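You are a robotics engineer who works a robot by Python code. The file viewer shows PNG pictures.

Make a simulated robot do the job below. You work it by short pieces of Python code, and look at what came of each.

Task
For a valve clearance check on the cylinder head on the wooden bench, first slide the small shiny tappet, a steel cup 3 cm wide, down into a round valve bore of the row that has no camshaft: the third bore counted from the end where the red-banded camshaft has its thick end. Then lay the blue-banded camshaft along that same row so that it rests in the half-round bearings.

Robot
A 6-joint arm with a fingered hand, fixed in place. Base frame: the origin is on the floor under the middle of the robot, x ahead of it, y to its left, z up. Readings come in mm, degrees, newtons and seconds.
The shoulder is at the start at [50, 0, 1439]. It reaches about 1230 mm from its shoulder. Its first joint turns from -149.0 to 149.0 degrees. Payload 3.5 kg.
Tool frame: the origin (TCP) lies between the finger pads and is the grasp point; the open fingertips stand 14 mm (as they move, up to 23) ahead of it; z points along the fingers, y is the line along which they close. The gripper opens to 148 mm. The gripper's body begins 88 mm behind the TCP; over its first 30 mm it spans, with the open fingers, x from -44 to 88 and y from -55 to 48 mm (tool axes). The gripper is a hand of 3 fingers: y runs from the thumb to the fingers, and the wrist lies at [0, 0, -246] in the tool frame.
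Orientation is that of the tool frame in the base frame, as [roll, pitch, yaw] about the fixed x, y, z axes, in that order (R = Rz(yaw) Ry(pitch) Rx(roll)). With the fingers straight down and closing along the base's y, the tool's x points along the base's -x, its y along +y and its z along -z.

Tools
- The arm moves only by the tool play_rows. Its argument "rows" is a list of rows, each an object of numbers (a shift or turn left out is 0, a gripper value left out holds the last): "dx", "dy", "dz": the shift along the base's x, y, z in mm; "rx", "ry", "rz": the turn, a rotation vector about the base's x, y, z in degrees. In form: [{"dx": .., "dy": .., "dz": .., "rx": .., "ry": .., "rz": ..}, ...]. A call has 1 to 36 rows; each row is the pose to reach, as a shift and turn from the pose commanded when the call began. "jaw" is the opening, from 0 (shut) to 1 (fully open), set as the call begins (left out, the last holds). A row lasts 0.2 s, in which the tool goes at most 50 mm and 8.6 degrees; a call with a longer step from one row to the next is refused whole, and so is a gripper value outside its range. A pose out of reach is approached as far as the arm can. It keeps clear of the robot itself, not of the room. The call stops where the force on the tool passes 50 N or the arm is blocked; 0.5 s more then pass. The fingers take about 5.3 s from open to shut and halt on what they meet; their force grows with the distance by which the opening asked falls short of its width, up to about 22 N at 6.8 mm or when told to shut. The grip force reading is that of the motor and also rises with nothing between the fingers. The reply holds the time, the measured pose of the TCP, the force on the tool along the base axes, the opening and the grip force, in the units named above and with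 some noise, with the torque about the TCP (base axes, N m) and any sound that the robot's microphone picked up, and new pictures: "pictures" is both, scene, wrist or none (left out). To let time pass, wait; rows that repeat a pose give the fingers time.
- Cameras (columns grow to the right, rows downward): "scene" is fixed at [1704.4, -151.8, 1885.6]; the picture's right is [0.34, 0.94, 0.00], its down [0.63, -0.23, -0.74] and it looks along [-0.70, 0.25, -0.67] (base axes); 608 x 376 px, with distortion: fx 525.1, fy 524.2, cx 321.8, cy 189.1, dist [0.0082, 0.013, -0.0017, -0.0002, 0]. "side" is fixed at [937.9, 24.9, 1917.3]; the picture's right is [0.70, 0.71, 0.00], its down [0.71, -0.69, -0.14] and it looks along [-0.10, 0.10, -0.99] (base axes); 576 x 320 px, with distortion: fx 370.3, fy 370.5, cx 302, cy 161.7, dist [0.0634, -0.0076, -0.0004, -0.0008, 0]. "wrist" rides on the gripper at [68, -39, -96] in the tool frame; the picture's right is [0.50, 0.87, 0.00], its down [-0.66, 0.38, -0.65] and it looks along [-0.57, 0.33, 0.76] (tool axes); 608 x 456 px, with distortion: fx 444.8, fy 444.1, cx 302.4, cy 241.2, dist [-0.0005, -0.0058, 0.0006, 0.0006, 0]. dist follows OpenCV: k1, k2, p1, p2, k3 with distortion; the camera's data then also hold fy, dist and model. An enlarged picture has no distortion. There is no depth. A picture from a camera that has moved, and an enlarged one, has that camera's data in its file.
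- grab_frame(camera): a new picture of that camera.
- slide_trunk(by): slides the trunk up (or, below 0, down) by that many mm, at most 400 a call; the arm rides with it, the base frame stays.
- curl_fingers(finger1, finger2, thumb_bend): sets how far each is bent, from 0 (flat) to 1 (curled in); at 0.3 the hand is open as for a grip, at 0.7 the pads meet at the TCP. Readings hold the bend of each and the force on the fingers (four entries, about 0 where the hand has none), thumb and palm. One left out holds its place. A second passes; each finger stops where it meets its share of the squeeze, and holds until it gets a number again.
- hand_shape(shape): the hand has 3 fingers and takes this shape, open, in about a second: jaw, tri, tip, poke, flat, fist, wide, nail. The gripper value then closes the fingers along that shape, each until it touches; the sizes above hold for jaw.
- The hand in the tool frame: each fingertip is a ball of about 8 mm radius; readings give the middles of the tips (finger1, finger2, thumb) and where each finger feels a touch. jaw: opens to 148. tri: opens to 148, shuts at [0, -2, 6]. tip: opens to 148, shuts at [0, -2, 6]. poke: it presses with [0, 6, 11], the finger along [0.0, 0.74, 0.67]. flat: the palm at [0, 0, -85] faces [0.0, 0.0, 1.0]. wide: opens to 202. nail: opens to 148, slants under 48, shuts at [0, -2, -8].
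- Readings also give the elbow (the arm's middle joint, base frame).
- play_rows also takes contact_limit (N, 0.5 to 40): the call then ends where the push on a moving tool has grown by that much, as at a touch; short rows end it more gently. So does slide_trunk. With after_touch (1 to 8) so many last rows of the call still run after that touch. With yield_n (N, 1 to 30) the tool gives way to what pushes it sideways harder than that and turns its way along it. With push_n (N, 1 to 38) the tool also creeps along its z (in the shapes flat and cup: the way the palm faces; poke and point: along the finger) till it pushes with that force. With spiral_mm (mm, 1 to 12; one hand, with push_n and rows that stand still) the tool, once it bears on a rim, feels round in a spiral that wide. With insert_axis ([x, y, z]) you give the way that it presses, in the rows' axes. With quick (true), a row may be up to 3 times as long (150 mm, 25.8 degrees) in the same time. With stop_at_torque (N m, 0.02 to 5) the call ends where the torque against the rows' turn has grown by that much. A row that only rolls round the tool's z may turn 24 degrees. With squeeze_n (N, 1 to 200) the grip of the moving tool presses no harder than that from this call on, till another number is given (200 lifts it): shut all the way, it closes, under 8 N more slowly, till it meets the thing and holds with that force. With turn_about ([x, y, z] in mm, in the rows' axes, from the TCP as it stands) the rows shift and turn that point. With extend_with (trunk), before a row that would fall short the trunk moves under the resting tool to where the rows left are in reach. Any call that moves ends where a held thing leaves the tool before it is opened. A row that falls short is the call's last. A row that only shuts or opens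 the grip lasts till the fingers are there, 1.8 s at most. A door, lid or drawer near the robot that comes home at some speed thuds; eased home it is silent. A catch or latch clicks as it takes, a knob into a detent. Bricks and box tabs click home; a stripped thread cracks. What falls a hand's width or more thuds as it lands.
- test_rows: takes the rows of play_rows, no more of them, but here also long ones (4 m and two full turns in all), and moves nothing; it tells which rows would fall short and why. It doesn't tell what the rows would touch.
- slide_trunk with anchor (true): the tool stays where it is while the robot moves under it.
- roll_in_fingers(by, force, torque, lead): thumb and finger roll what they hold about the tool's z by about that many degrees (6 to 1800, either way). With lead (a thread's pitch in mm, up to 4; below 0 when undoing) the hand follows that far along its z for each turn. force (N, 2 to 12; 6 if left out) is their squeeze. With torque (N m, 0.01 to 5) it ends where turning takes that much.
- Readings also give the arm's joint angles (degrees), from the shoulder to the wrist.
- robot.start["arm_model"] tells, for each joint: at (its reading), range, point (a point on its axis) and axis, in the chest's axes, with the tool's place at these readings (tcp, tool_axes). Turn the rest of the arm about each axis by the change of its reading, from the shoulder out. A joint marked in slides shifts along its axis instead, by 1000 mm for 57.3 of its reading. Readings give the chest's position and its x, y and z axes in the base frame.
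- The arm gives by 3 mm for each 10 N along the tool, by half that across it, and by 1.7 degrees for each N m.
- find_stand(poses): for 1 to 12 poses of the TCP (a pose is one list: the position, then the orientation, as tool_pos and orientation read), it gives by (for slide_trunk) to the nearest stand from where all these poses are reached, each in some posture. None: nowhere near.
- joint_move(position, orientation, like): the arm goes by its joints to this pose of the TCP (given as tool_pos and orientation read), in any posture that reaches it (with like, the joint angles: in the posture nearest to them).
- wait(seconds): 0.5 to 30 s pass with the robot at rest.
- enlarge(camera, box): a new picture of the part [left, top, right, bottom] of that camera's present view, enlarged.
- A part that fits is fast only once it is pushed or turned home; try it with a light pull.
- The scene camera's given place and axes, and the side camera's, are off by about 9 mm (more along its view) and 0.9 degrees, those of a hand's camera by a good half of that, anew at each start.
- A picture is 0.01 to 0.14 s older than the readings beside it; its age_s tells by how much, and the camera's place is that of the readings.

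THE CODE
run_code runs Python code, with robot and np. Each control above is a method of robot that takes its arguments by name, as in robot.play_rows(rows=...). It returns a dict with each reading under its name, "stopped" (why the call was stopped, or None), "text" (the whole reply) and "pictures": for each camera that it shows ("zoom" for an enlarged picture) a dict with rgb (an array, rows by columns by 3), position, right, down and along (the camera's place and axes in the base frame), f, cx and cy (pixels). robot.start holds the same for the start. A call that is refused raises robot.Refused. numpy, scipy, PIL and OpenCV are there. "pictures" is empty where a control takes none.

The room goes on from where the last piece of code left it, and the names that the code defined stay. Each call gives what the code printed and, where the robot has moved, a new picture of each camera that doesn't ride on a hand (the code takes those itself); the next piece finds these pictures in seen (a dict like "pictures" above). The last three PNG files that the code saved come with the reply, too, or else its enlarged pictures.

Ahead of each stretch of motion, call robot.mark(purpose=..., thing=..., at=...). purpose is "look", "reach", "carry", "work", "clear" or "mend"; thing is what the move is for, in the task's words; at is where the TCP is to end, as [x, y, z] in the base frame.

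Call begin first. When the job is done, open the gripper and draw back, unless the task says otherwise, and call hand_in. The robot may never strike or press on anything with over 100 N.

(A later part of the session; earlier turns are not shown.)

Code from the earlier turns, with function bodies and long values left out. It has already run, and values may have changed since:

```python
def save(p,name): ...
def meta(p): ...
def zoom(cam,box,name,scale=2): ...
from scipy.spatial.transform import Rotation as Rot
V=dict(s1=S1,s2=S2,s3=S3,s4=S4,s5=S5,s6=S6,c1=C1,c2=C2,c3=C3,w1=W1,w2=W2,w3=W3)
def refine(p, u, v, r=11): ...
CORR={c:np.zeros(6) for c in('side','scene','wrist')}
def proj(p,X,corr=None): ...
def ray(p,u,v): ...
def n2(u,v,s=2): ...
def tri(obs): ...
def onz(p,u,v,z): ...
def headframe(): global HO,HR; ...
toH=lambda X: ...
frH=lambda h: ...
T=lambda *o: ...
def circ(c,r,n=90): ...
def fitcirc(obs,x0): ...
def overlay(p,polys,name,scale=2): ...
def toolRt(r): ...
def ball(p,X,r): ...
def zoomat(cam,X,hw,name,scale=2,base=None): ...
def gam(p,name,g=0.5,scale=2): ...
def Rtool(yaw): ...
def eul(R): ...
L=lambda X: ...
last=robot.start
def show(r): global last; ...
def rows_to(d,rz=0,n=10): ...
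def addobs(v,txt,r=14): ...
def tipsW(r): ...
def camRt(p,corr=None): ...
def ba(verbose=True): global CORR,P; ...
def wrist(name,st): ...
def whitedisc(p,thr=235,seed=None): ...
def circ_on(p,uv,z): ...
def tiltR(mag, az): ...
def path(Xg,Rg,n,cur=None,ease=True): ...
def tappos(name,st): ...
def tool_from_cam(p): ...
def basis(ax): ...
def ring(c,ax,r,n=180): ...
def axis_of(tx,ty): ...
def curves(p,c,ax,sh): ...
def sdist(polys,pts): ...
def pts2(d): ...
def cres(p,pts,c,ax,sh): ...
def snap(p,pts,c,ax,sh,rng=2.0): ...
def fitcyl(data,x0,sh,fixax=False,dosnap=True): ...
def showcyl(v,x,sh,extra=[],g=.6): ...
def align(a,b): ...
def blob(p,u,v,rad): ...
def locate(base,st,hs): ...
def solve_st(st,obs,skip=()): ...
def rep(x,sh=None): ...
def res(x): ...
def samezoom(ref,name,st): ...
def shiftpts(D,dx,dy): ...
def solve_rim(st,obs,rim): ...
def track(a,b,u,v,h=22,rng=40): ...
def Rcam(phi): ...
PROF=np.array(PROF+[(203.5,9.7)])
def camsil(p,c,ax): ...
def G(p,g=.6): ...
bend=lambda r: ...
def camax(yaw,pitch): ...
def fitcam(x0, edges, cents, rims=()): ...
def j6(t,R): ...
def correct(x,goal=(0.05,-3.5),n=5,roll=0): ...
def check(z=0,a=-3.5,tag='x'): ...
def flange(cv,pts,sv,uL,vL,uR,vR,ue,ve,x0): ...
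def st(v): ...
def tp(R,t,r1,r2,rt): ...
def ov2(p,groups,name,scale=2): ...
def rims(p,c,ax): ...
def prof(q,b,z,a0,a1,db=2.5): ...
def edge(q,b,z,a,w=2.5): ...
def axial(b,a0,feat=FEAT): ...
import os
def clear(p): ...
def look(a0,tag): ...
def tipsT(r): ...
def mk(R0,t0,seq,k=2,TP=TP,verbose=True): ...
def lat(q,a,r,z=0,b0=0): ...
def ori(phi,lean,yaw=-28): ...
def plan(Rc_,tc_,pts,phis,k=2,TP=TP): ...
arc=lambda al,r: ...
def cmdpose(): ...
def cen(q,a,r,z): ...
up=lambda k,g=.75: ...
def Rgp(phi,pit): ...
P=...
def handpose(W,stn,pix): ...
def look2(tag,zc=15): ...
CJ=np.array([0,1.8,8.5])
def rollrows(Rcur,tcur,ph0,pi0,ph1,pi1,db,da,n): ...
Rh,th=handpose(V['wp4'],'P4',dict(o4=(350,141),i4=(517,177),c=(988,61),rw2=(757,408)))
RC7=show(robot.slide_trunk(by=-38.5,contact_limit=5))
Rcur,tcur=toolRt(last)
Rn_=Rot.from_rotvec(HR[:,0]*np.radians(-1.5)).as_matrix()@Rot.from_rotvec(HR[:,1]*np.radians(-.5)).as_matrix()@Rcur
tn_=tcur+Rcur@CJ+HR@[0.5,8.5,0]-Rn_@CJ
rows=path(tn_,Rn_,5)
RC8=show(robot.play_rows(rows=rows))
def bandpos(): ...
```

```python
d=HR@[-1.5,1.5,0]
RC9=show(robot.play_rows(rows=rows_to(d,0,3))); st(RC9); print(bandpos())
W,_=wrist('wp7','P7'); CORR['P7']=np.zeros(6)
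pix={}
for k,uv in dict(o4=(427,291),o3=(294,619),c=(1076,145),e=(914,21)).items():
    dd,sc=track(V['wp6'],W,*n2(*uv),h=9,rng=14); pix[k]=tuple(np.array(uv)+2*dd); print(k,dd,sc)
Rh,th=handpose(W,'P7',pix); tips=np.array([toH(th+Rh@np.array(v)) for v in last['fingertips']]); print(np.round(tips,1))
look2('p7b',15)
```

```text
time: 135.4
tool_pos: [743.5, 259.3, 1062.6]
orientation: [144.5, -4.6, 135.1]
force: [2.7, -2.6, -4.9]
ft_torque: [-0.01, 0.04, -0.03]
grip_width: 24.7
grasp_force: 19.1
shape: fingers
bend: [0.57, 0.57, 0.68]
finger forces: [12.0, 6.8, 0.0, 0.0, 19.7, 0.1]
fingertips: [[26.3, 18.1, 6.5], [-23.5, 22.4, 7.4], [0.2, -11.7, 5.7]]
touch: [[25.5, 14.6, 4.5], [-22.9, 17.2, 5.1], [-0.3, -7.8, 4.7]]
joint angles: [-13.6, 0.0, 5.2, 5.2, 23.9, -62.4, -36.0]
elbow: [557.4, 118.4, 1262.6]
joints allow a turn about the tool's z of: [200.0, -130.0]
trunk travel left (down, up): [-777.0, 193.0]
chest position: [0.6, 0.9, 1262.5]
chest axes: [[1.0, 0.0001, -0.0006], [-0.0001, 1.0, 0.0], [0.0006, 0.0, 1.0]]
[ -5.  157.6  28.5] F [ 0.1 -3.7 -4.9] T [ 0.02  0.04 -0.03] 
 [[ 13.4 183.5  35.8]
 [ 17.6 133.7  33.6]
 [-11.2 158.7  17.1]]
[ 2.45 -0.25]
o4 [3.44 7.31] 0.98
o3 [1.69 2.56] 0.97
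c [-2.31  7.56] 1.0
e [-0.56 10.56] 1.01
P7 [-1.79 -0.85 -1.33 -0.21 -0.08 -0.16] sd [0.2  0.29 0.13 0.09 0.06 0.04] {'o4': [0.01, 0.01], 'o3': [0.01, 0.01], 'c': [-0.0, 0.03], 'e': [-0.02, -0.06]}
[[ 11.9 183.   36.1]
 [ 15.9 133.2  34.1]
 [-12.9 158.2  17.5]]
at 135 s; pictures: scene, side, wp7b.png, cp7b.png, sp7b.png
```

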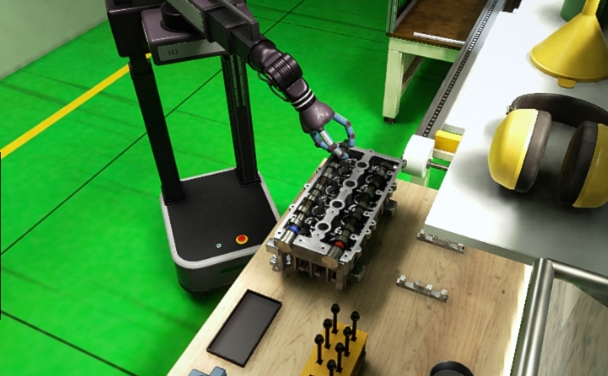

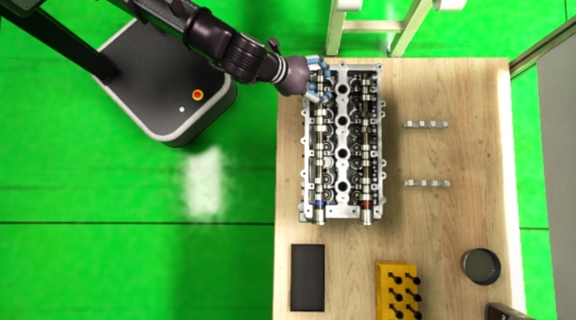

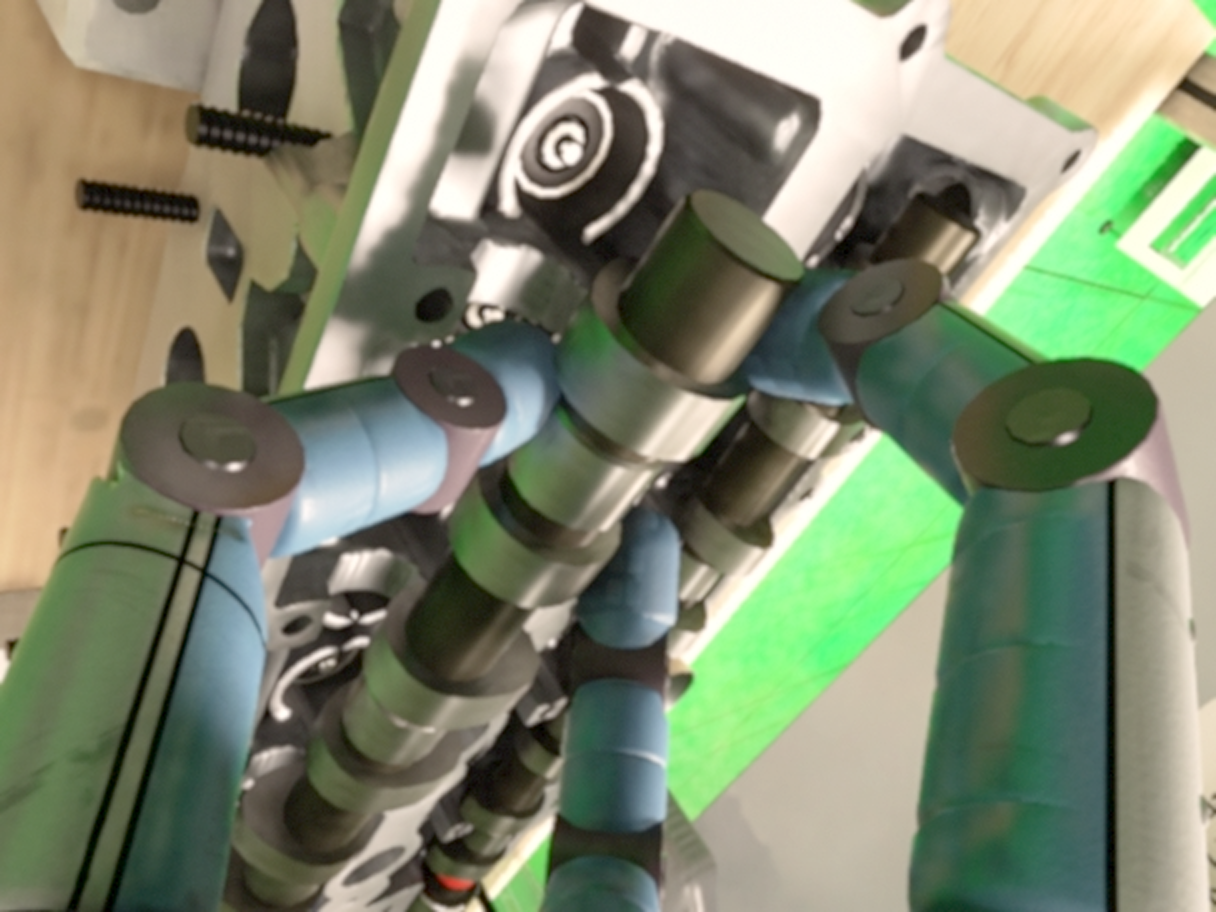

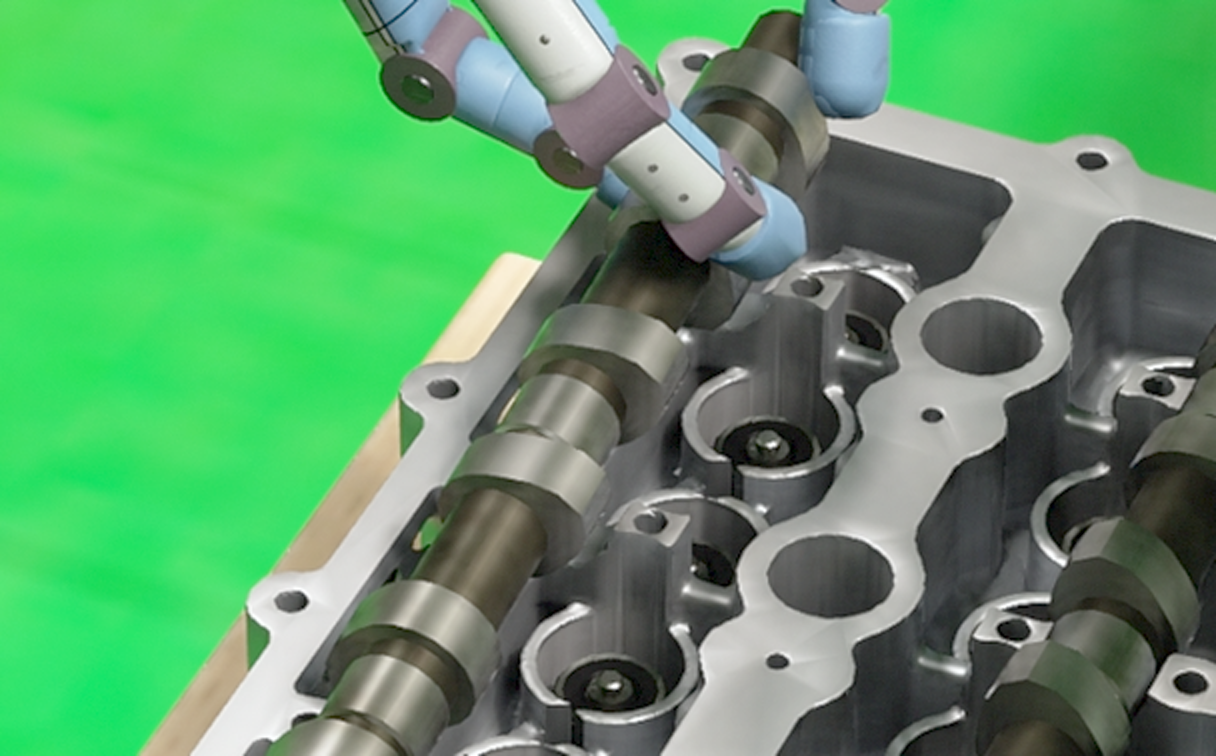

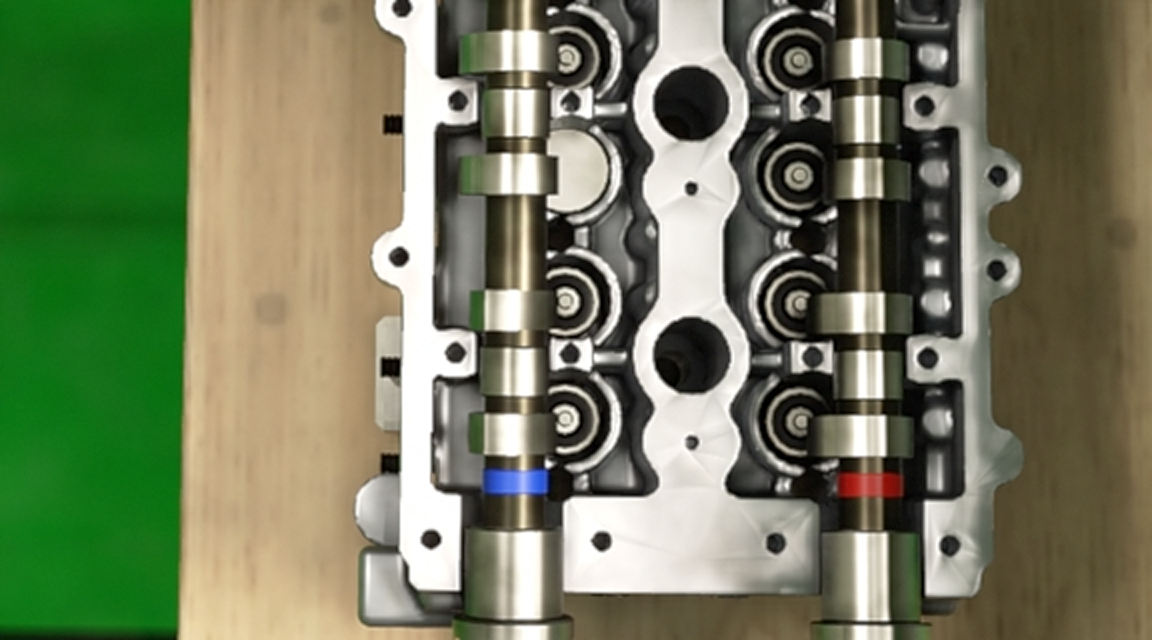

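```python
RD1=show(robot.slide_trunk(by=-7.3)); st(RD1); print(bandpos())
look2('p8',15)
```

```text
time: 136.2
tool_pos: [742.9, 259.0, 1055.3]
orientation: [144.5, -4.5, 135.2]
force: [1.8, -1.8, -5.4]
ft_torque: [-0.1, -0.07, 0.02]
grip_width: 24.7
grasp_force: 20.1
shape: fingers
bend: [0.57, 0.58, 0.68]
finger forces: [12.5, 7.4, 0.0, 0.1, 20.2, 0.0]
fingertips: [[26.6, 17.6, 7.0], [-21.7, 22.3, 6.9], [0.2, -11.7, 5.7]]
touch: [[25.3, 14.4, 5.6], [-22.4, 17.3, 5.0], [-0.3, -5.9, 4.8]]
joint angles: [-13.7, 0.0, 5.2, 5.2, 23.8, -62.5, -35.9]
elbow: [557.4, 123.7, 1257.4]
trunk travel left (down, up): [-770.0, 200.0]
chest position: [1.2, 0.3, 1256.3]
chest axes: [[1.0, 0.0, -0.0005], [0.0, 1.0, -0.0001], [0.0005, 0.0001, 1.0]]
[ -5.7 157.8  21.2] F [ 0.  -2.5 -5.4] T [-0.12  0.02  0.02] 
 [[ 12.6 184.1  27.8]
 [ 16.6 135.7  26.8]
 [-11.9 158.9   9.8]]
[2.39 0.28]
at 136 s; pictures: scene, side, wp8.png, cp8.png, sp8.png
```

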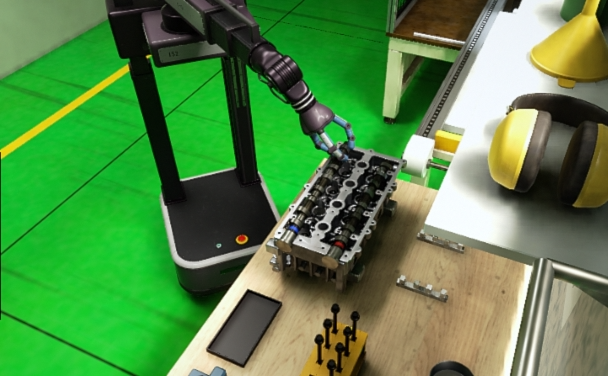

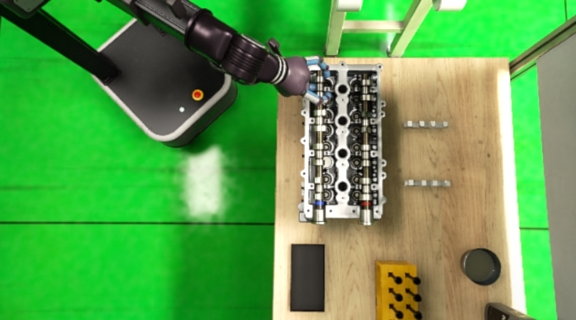

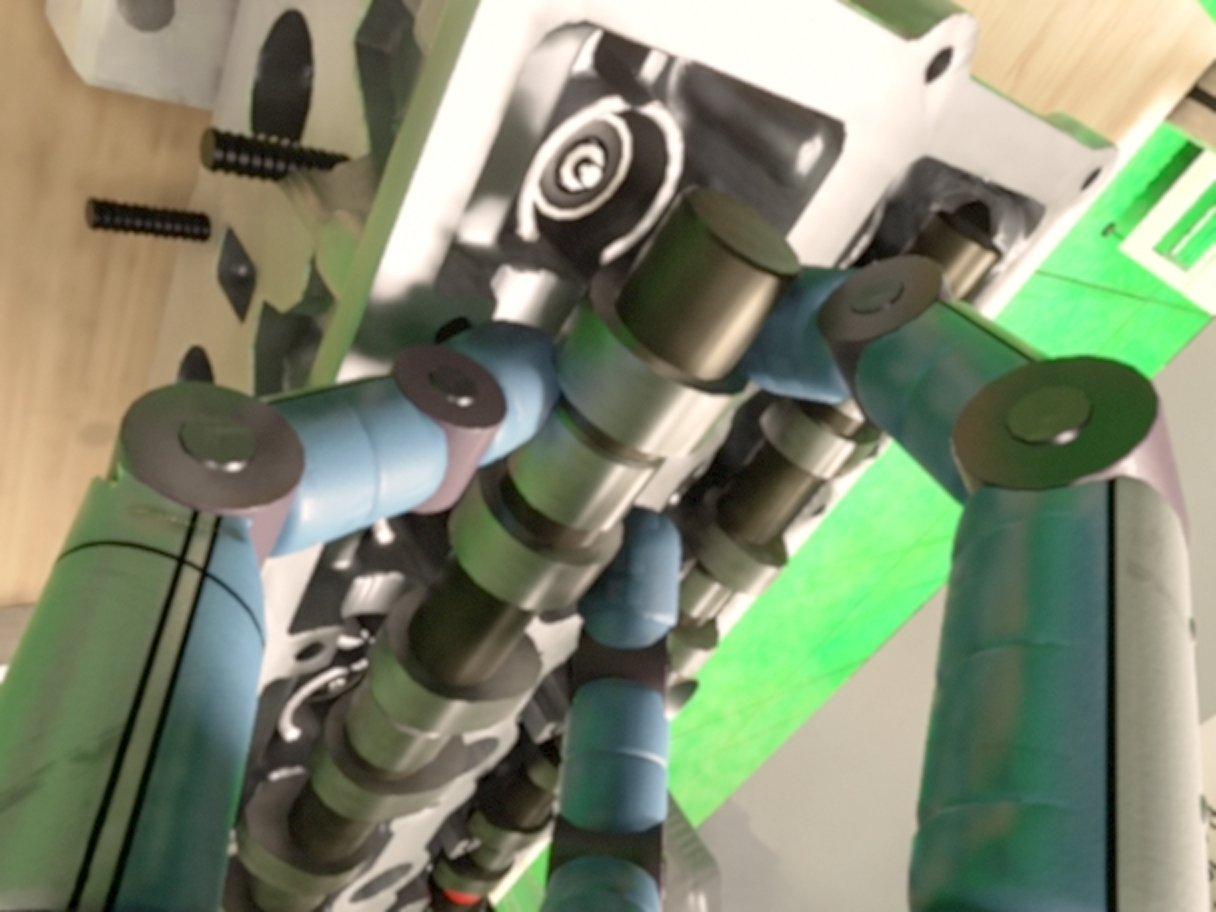

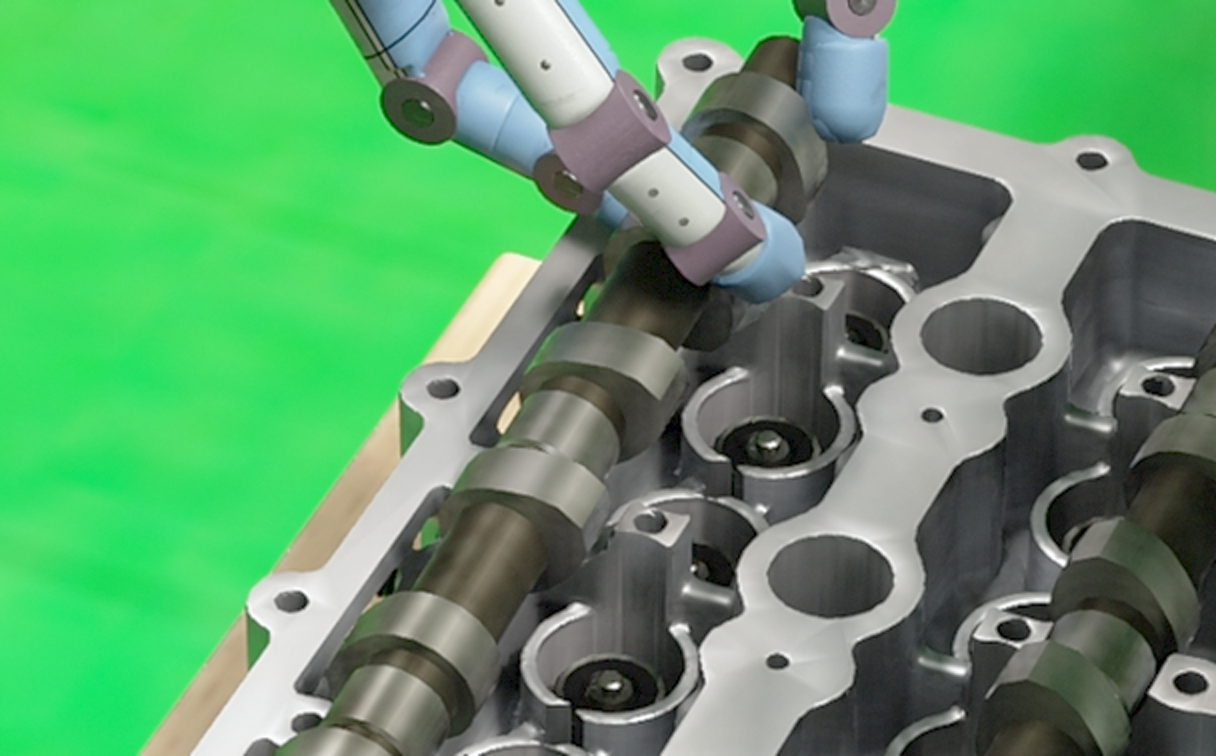

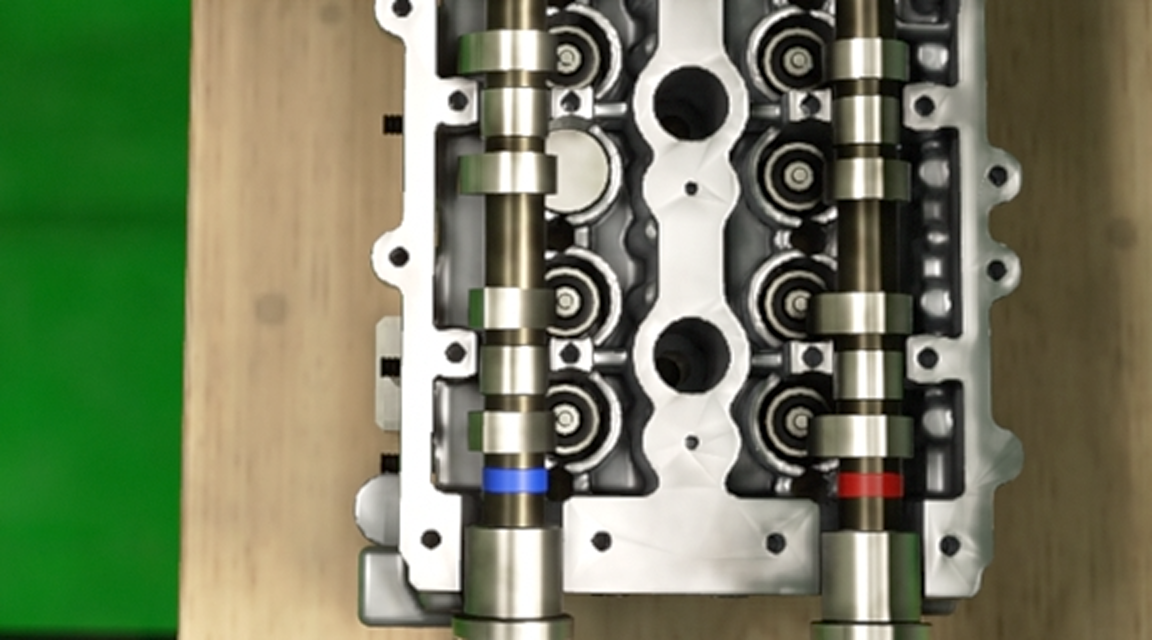

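```python
d=HR@[-10,-1.5,0]
robot.mark(purpose='mend',thing='blue-banded camshaft',at=[float(x) for x in np.array(last['tool_pos'])+d])
RD2=show(robot.curl_fingers(finger1=bend(44),finger2=bend(44),thumb_bend=bend(13))); st(RD2)
q=zoomat('scene',frH([0,100,15]),48,'cq1'); gam(q,'cq1.png',.55)
W,_=wrist('wq1','Q1'); gam(W,'wq1.png',.6)
```

```text
time: 137.5
tool_pos: [738.1, 258.4, 1053.5]
orientation: [144.5, -4.7, 135.3]
force: [-4.0, -2.8, 2.9]
mean force: [-2.05, -2.55, 0.99]
ft_torque: [-0.06, 0.03, -0.02]
grip_width: 35.7
grasp_force: 3.2
shape: fingers
bend: [0.51, 0.5, 0.69]
finger forces: [0.0, 0.0, 0.0, 0.0, 6.6, 0.0]
fingertips: [[36.8, 24.0, 6.9], [-34.0, 28.7, 7.2], [0.2, -11.7, 5.7]]
touch: [-, -, [-1.4, -8.1, 11.3]]
joint angles: [-13.6, 0.0, 5.1, 5.1, 24.0, -62.7, -36.0]
elbow: [552.6, 121.7, 1256.8]
trunk travel left (down, up): [-770.0, 200.0]
chest position: [-0.6, -0.1, 1254.8]
chest axes: [[1.0, -0.0002, 0.0004], [0.0002, 1.0, 0.0002], [-0.0004, -0.0002, 1.0]]
[ -9.5 160.8  19.4] F [-3.3 -0.4  1. ] T [-0.02  0.06 -0.02] 
 [[ 13.8 196.9  30.7]
 [ 18.3 126.2  27.4]
 [-15.7 161.9   8. ]]
at 138 s; pictures: scene, side, cq1.png, wq1.png
```

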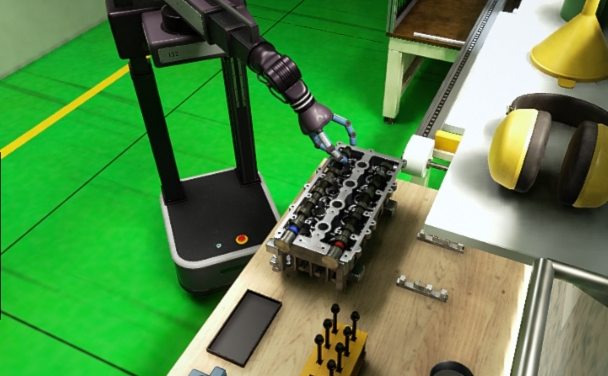

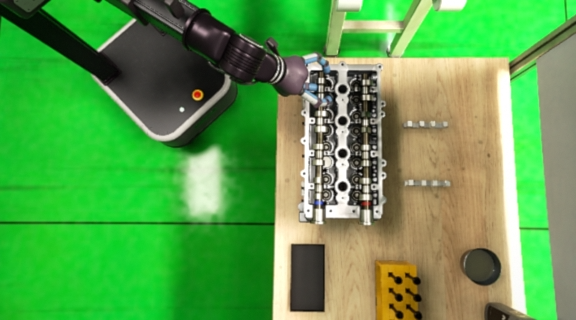

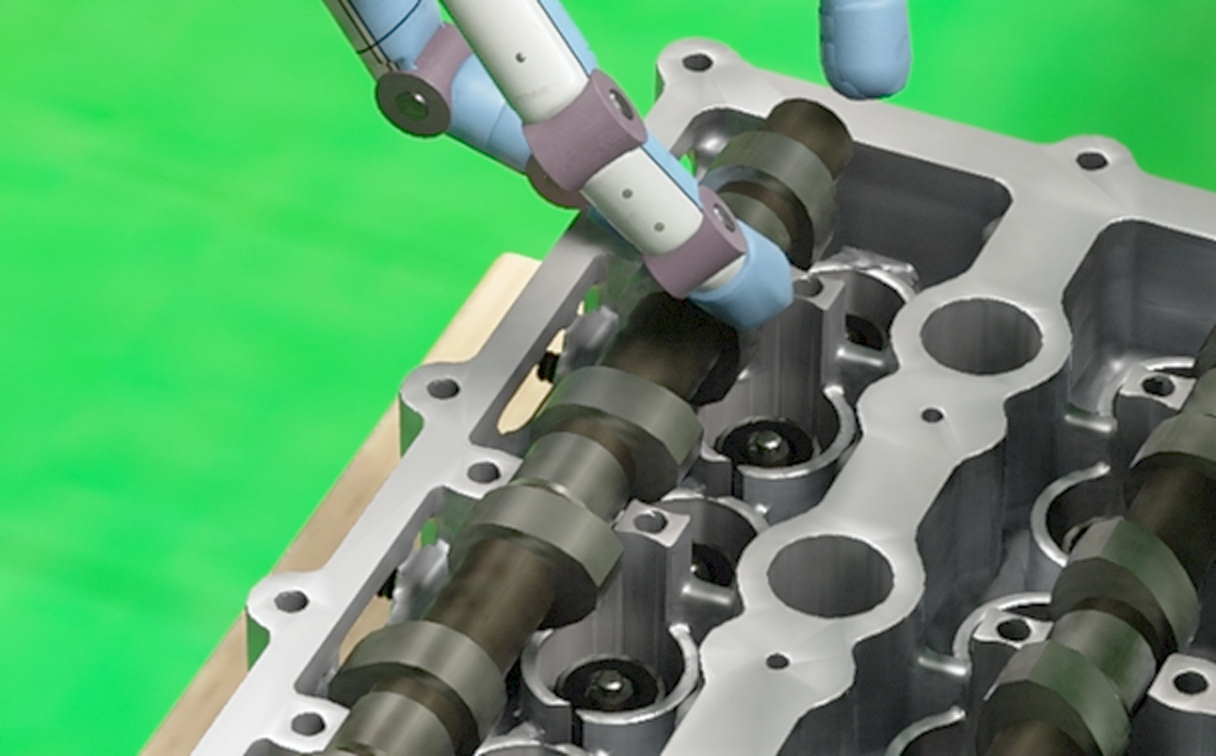

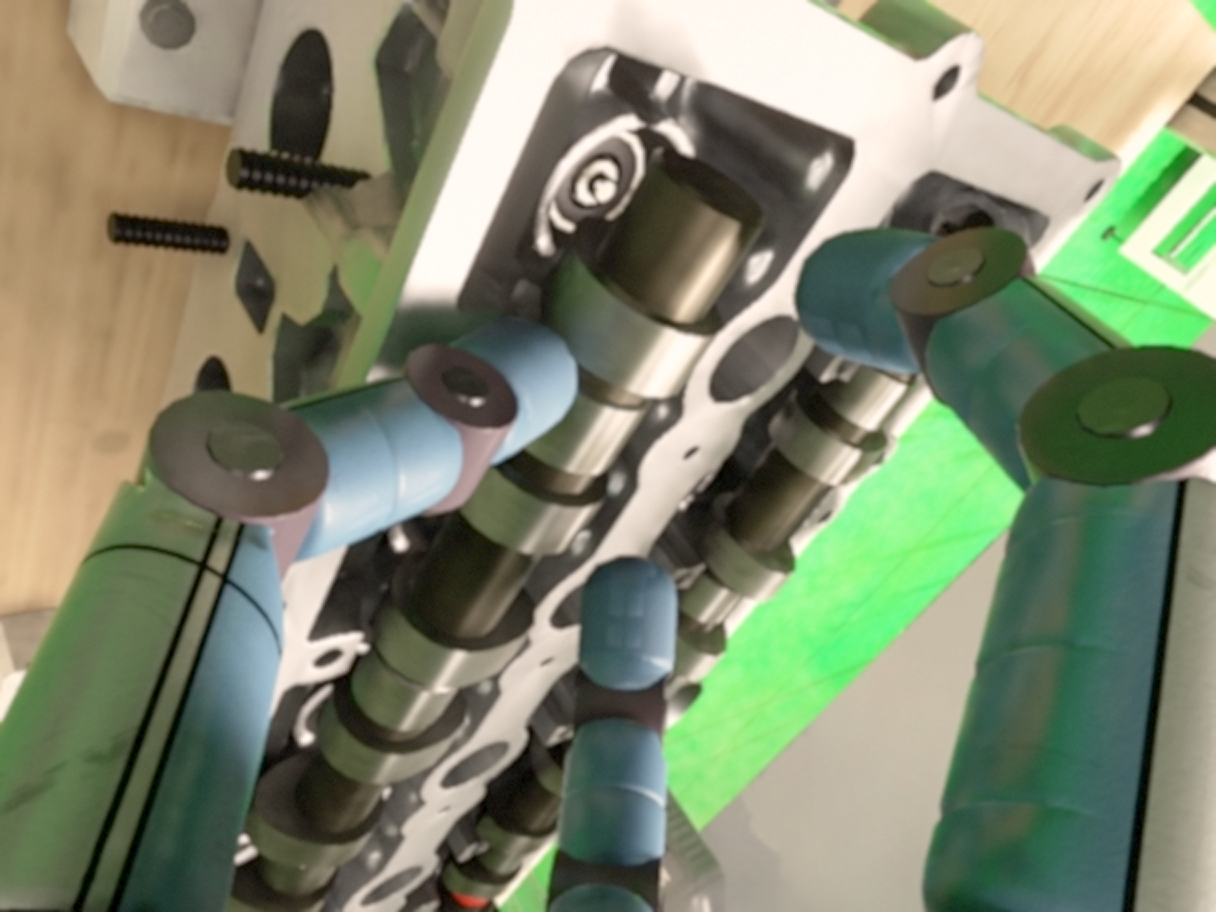

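```python
Rcur,tcur=cmdpose(); print(Rot.from_matrix(Rcur).as_euler('xyz',degrees=True),toH(tcur))
Rn_=Rot.from_rotvec(HR[:,1]*np.radians(-.7)).as_matrix()@Rcur
rows=path(tcur+HR@[-8,-1,0],Rn_,3); print(rows[-1]); assert robot.test_rows(rows=rows)['text'].startswith('every')
robot.mark(purpose='mend',thing='blue-banded camshaft',at=[float(x) for x in tcur+HR@[-8,-1,46]])
RD3=show(robot.play_rows(rows=rows)); st(RD3)
if RD3['finger forces'][4]<2.5:
    RD4=show(robot.slide_trunk(by=46)); st(RD4)
look2('q2',15); print(bandpos())
```

```text
[143.91  -4.25 135.1 ] [ -5.37 159.05  21.57]
{'dx': -0.8241694364226078, 'dy': -4.688985951607748, 'dz': 3.132515884663025, 'rx': 0.5921191038584445, 'ry': -1.2308230070213955, 'rz': -0.25119969391396135}
time: 138.8
tool_pos: [740.3, 255.7, 1058.4]
orientation: [143.3, -4.3, 135.0]
force: [0.3, -0.1, -0.1]
ft_torque: [-0.01, 0.04, -0.01]
grip_width: 35.2
grasp_force: 0.4
shape: fingers
bend: [0.51, 0.5, 0.68]
finger forces: [0.1, 0.0, 0.0, 0.0, 0.4, 0.1]
fingertips: [[36.8, 24.0, 6.9], [-34.0, 28.7, 7.2], [0.2, -11.7, 5.7]]
touch: [-, -, [0.0, -6.5, 11.9]]
joint angles: [-13.3, 0.0, 5.0, 5.0, 24.5, -61.6, -36.6]
elbow: [550.7, 120.4, 1254.4]
joints allow a turn about the tool's z of: [200.0, -130.0]
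trunk travel left (down, up): [-770.0, 200.0]
chest position: [0.0, 0.5, 1254.0]
chest axes: [[1.0, -0.0001, 0.0001], [0.0001, 1.0, -0.0001], [-0.0001, 0.0001, 1.0]]
[ -9.8 157.3  24.3] F [ 0.1 -0.3 -0.1] T [ 0.02  0.04 -0.01] 
 [[ 13.5 193.4  35.8]
 [ 17.5 122.6  33.1]
 [-15.8 158.4  12.8]]
time: 139.8
tool_pos: [739.4, 256.6, 1103.0]
orientation: [143.3, -4.3, 135.0]
force: [0.2, 0.3, -1.3]
ft_torque: [0.04, -0.03, 0.0]
grip_width: 38.0
grasp_force: 0.1
shape: fingers
bend: [0.5, 0.5, 0.66]
finger forces: [0.0, 0.0, 0.0, 0.1, 0.1, 0.0]
fingertips: [[37.8, 22.7, 5.8], [-37.7, 22.9, 5.6], [0.1, -14.9, 5.8]]
joint angles: [-13.3, 0.0, 5.0, 5.0, 24.5, -61.5, -36.5]
elbow: [548.2, 119.5, 1299.2]
trunk travel left (down, up): [-816.0, 154.0]
chest position: [0.2, 0.3, 1300.6]
chest axes: [[1.0, 0.0, 0.0], [0.0, 1.0, -0.0001], [0.0, 0.0001, 1.0]]
[ -9.8 158.6  68.9] F [ 0.4  0.1 -1.3] T [ 0.01 -0.05  0.  ] 
 [[ 11.8 195.6  80.6]
 [ 11.9 120.3  75.2]
 [-18.3 159.7  55.4]]
[1.1  0.67]
at 140 s; pictures: scene, side, wq2.png, cq2.png, sq2.png
```

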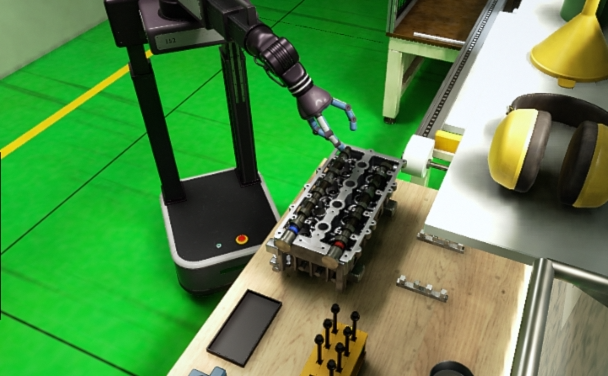

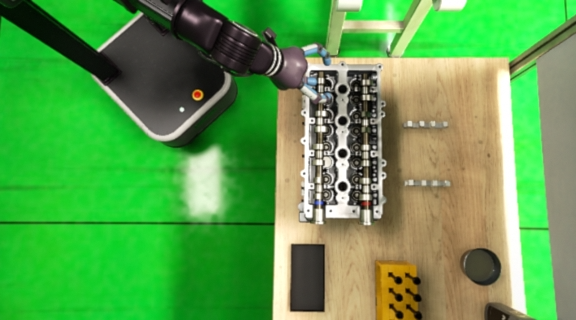

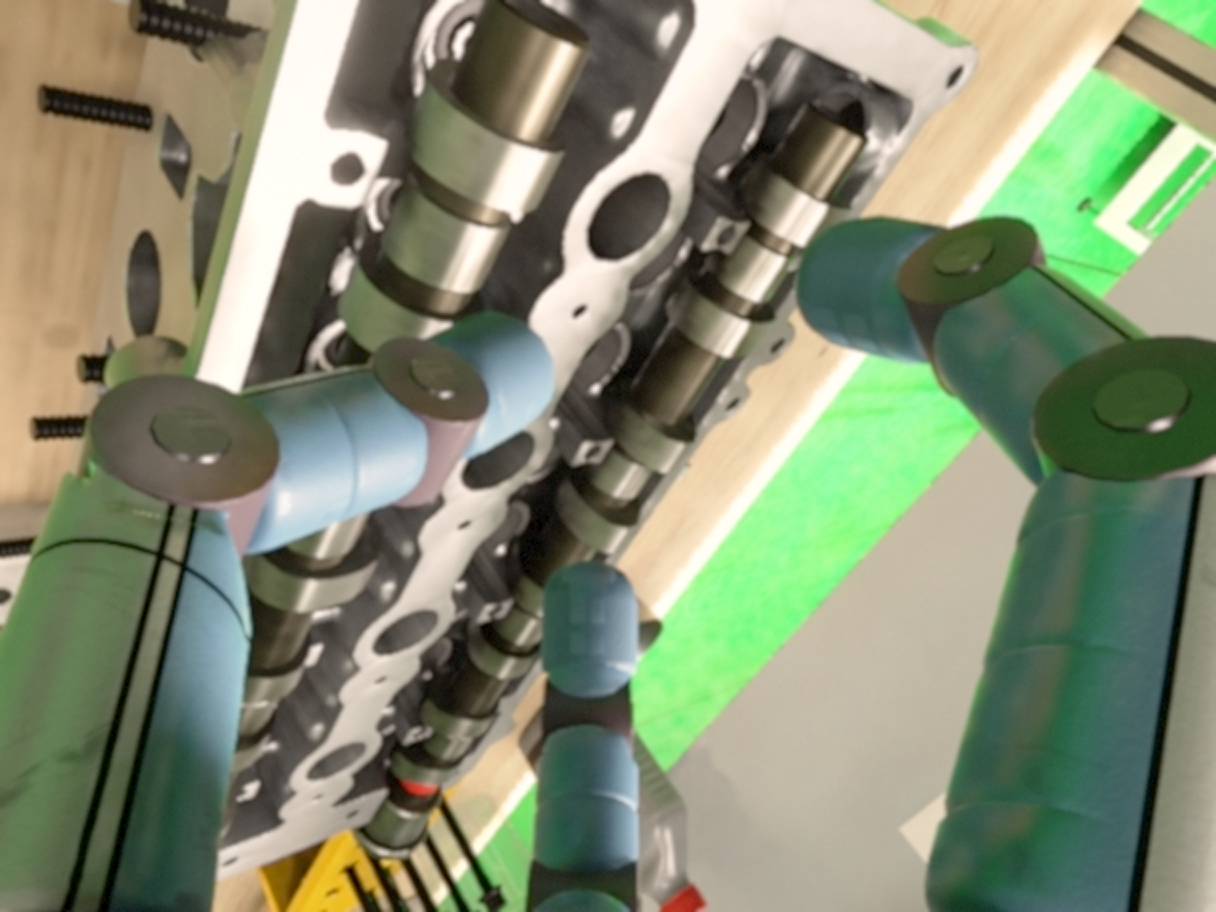

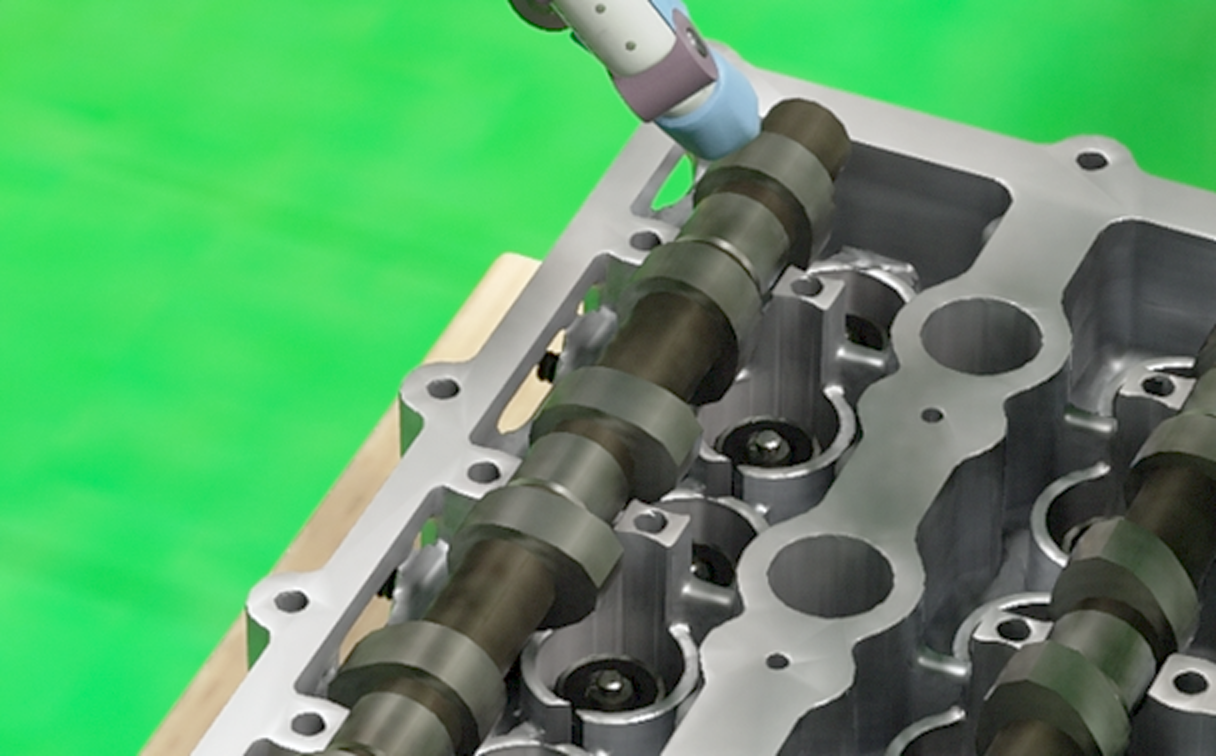

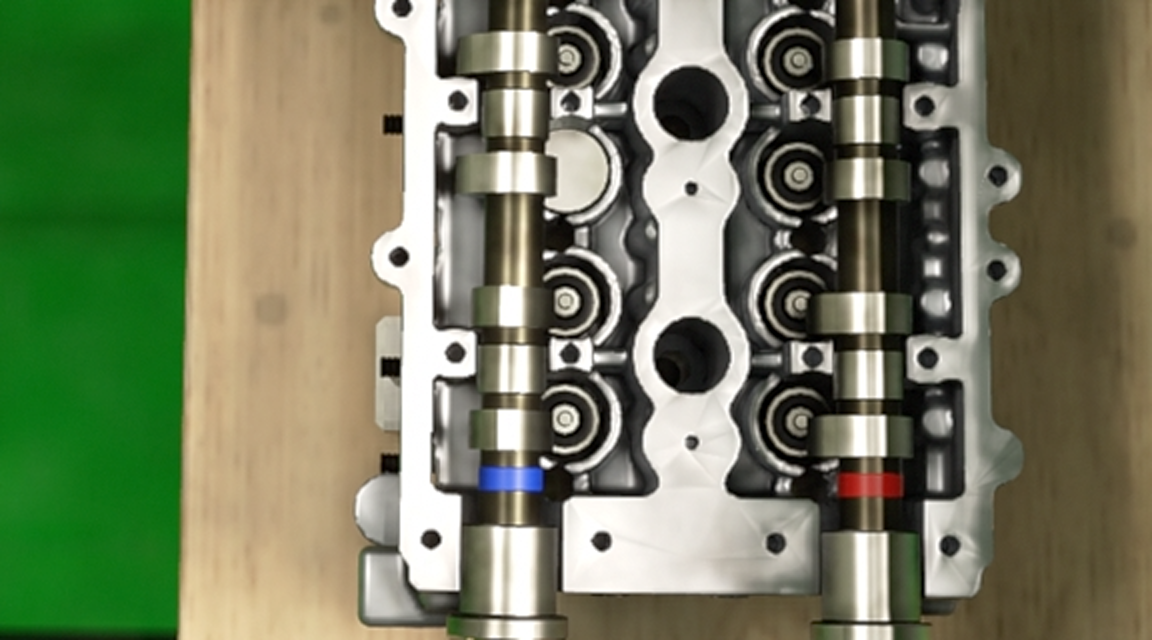

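```python
q=zoomat('scene',frH([40,20,0]),130,'A1'); gam(q,'A1.png',.6)
q=zoomat('side',frH([50,20,0]),130,'A2'); gam(q,'A2.png',.8)
Wx,_=wrist('A3','A3'); gam(Wx,'A3.png',.6)
print(last['text'])
print(PROF)
```

```text
time: 139.8
tool_pos: [739.4, 256.6, 1103.0]
orientation: [143.3, -4.3, 135.0]
force: [0.2, 0.3, -1.3]
ft_torque: [0.04, -0.03, 0.0]
grip_width: 38.0
grasp_force: 0.1
shape: fingers
bend: [0.5, 0.5, 0.66]
finger forces: [0.0, 0.0, 0.0, 0.1, 0.1, 0.0]
fingertips: [[37.8, 22.7, 5.8], [-37.7, 22.9, 5.6], [0.1, -14.9, 5.8]]
joint angles: [-13.3, 0.0, 5.0, 5.0, 24.5, -61.5, -36.5]
elbow: [548.2, 119.5, 1299.2]
trunk travel left (down, up): [-816.0, 154.0]
chest position: [0.2, 0.3, 1300.6]
chest axes: [[1.0, 0.0, 0.0], [0.0, 1.0, -0.0001], [0.0, 0.0001, 1.0]]
[[-163.4   19.3]
 [-157.2   19.3]
 [-157.2   15.3]
 [-129.4   15.3]
 [-129.4    9.7]
 [-105.2    9.7]
 [-105.2   13.5]
 [ -93.    13.5]
 [ -93.     9.7]
 [ -87.2    9.7]
 [ -87.2   10.9]
 [ -72.6   10.9]
 [ -72.6    9.7]
 [ -66.8    9.7]
 [ -66.8   13.5]
 [ -54.6   13.5]
 [ -54.6    9.7]
 [ -25.3    9.7]
 [ -25.3   13.5]
 [ -13.1   13.5]
 [ -13.1    9.7]
 [  -7.3    9.7]
 [  -7.3   10.9]
 [   7.3   10.9]
 [   7.3    9.7]
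 [  13.1    9.7]
 [  13.1   13.5]
 [  25.3   13.5]
 [  25.3    9.7]
 [  54.6    9.7]
 [  54.6   13.5]
 [  66.8   13.5]
 [  66.8    9.7]
 [  72.6    9.7]
 [  72.6   10.9]
 [  87.2   10.9]
 [  87.2    9.7]
 [  93.     9.7]
 [  93.    13.5]
 [ 105.2   13.5]
 [ 105.2    9.7]
 [ 134.5    9.7]
 [ 134.5   13.5]
 [ 146.7   13.5]
 [ 146.7    9.7]
 [ 152.5    9.7]
 [ 152.5   10.9]
 [ 167.1   10.9]
 [ 167.1    9.7]
 [ 172.9    9.7]
 [ 172.9   13.5]
 [ 185.1   13.5]
 [ 185.1    9.7]
 [ 203.5    9.7]]
at 140 s; pictures: A1.png, A2.png, A3.png
```

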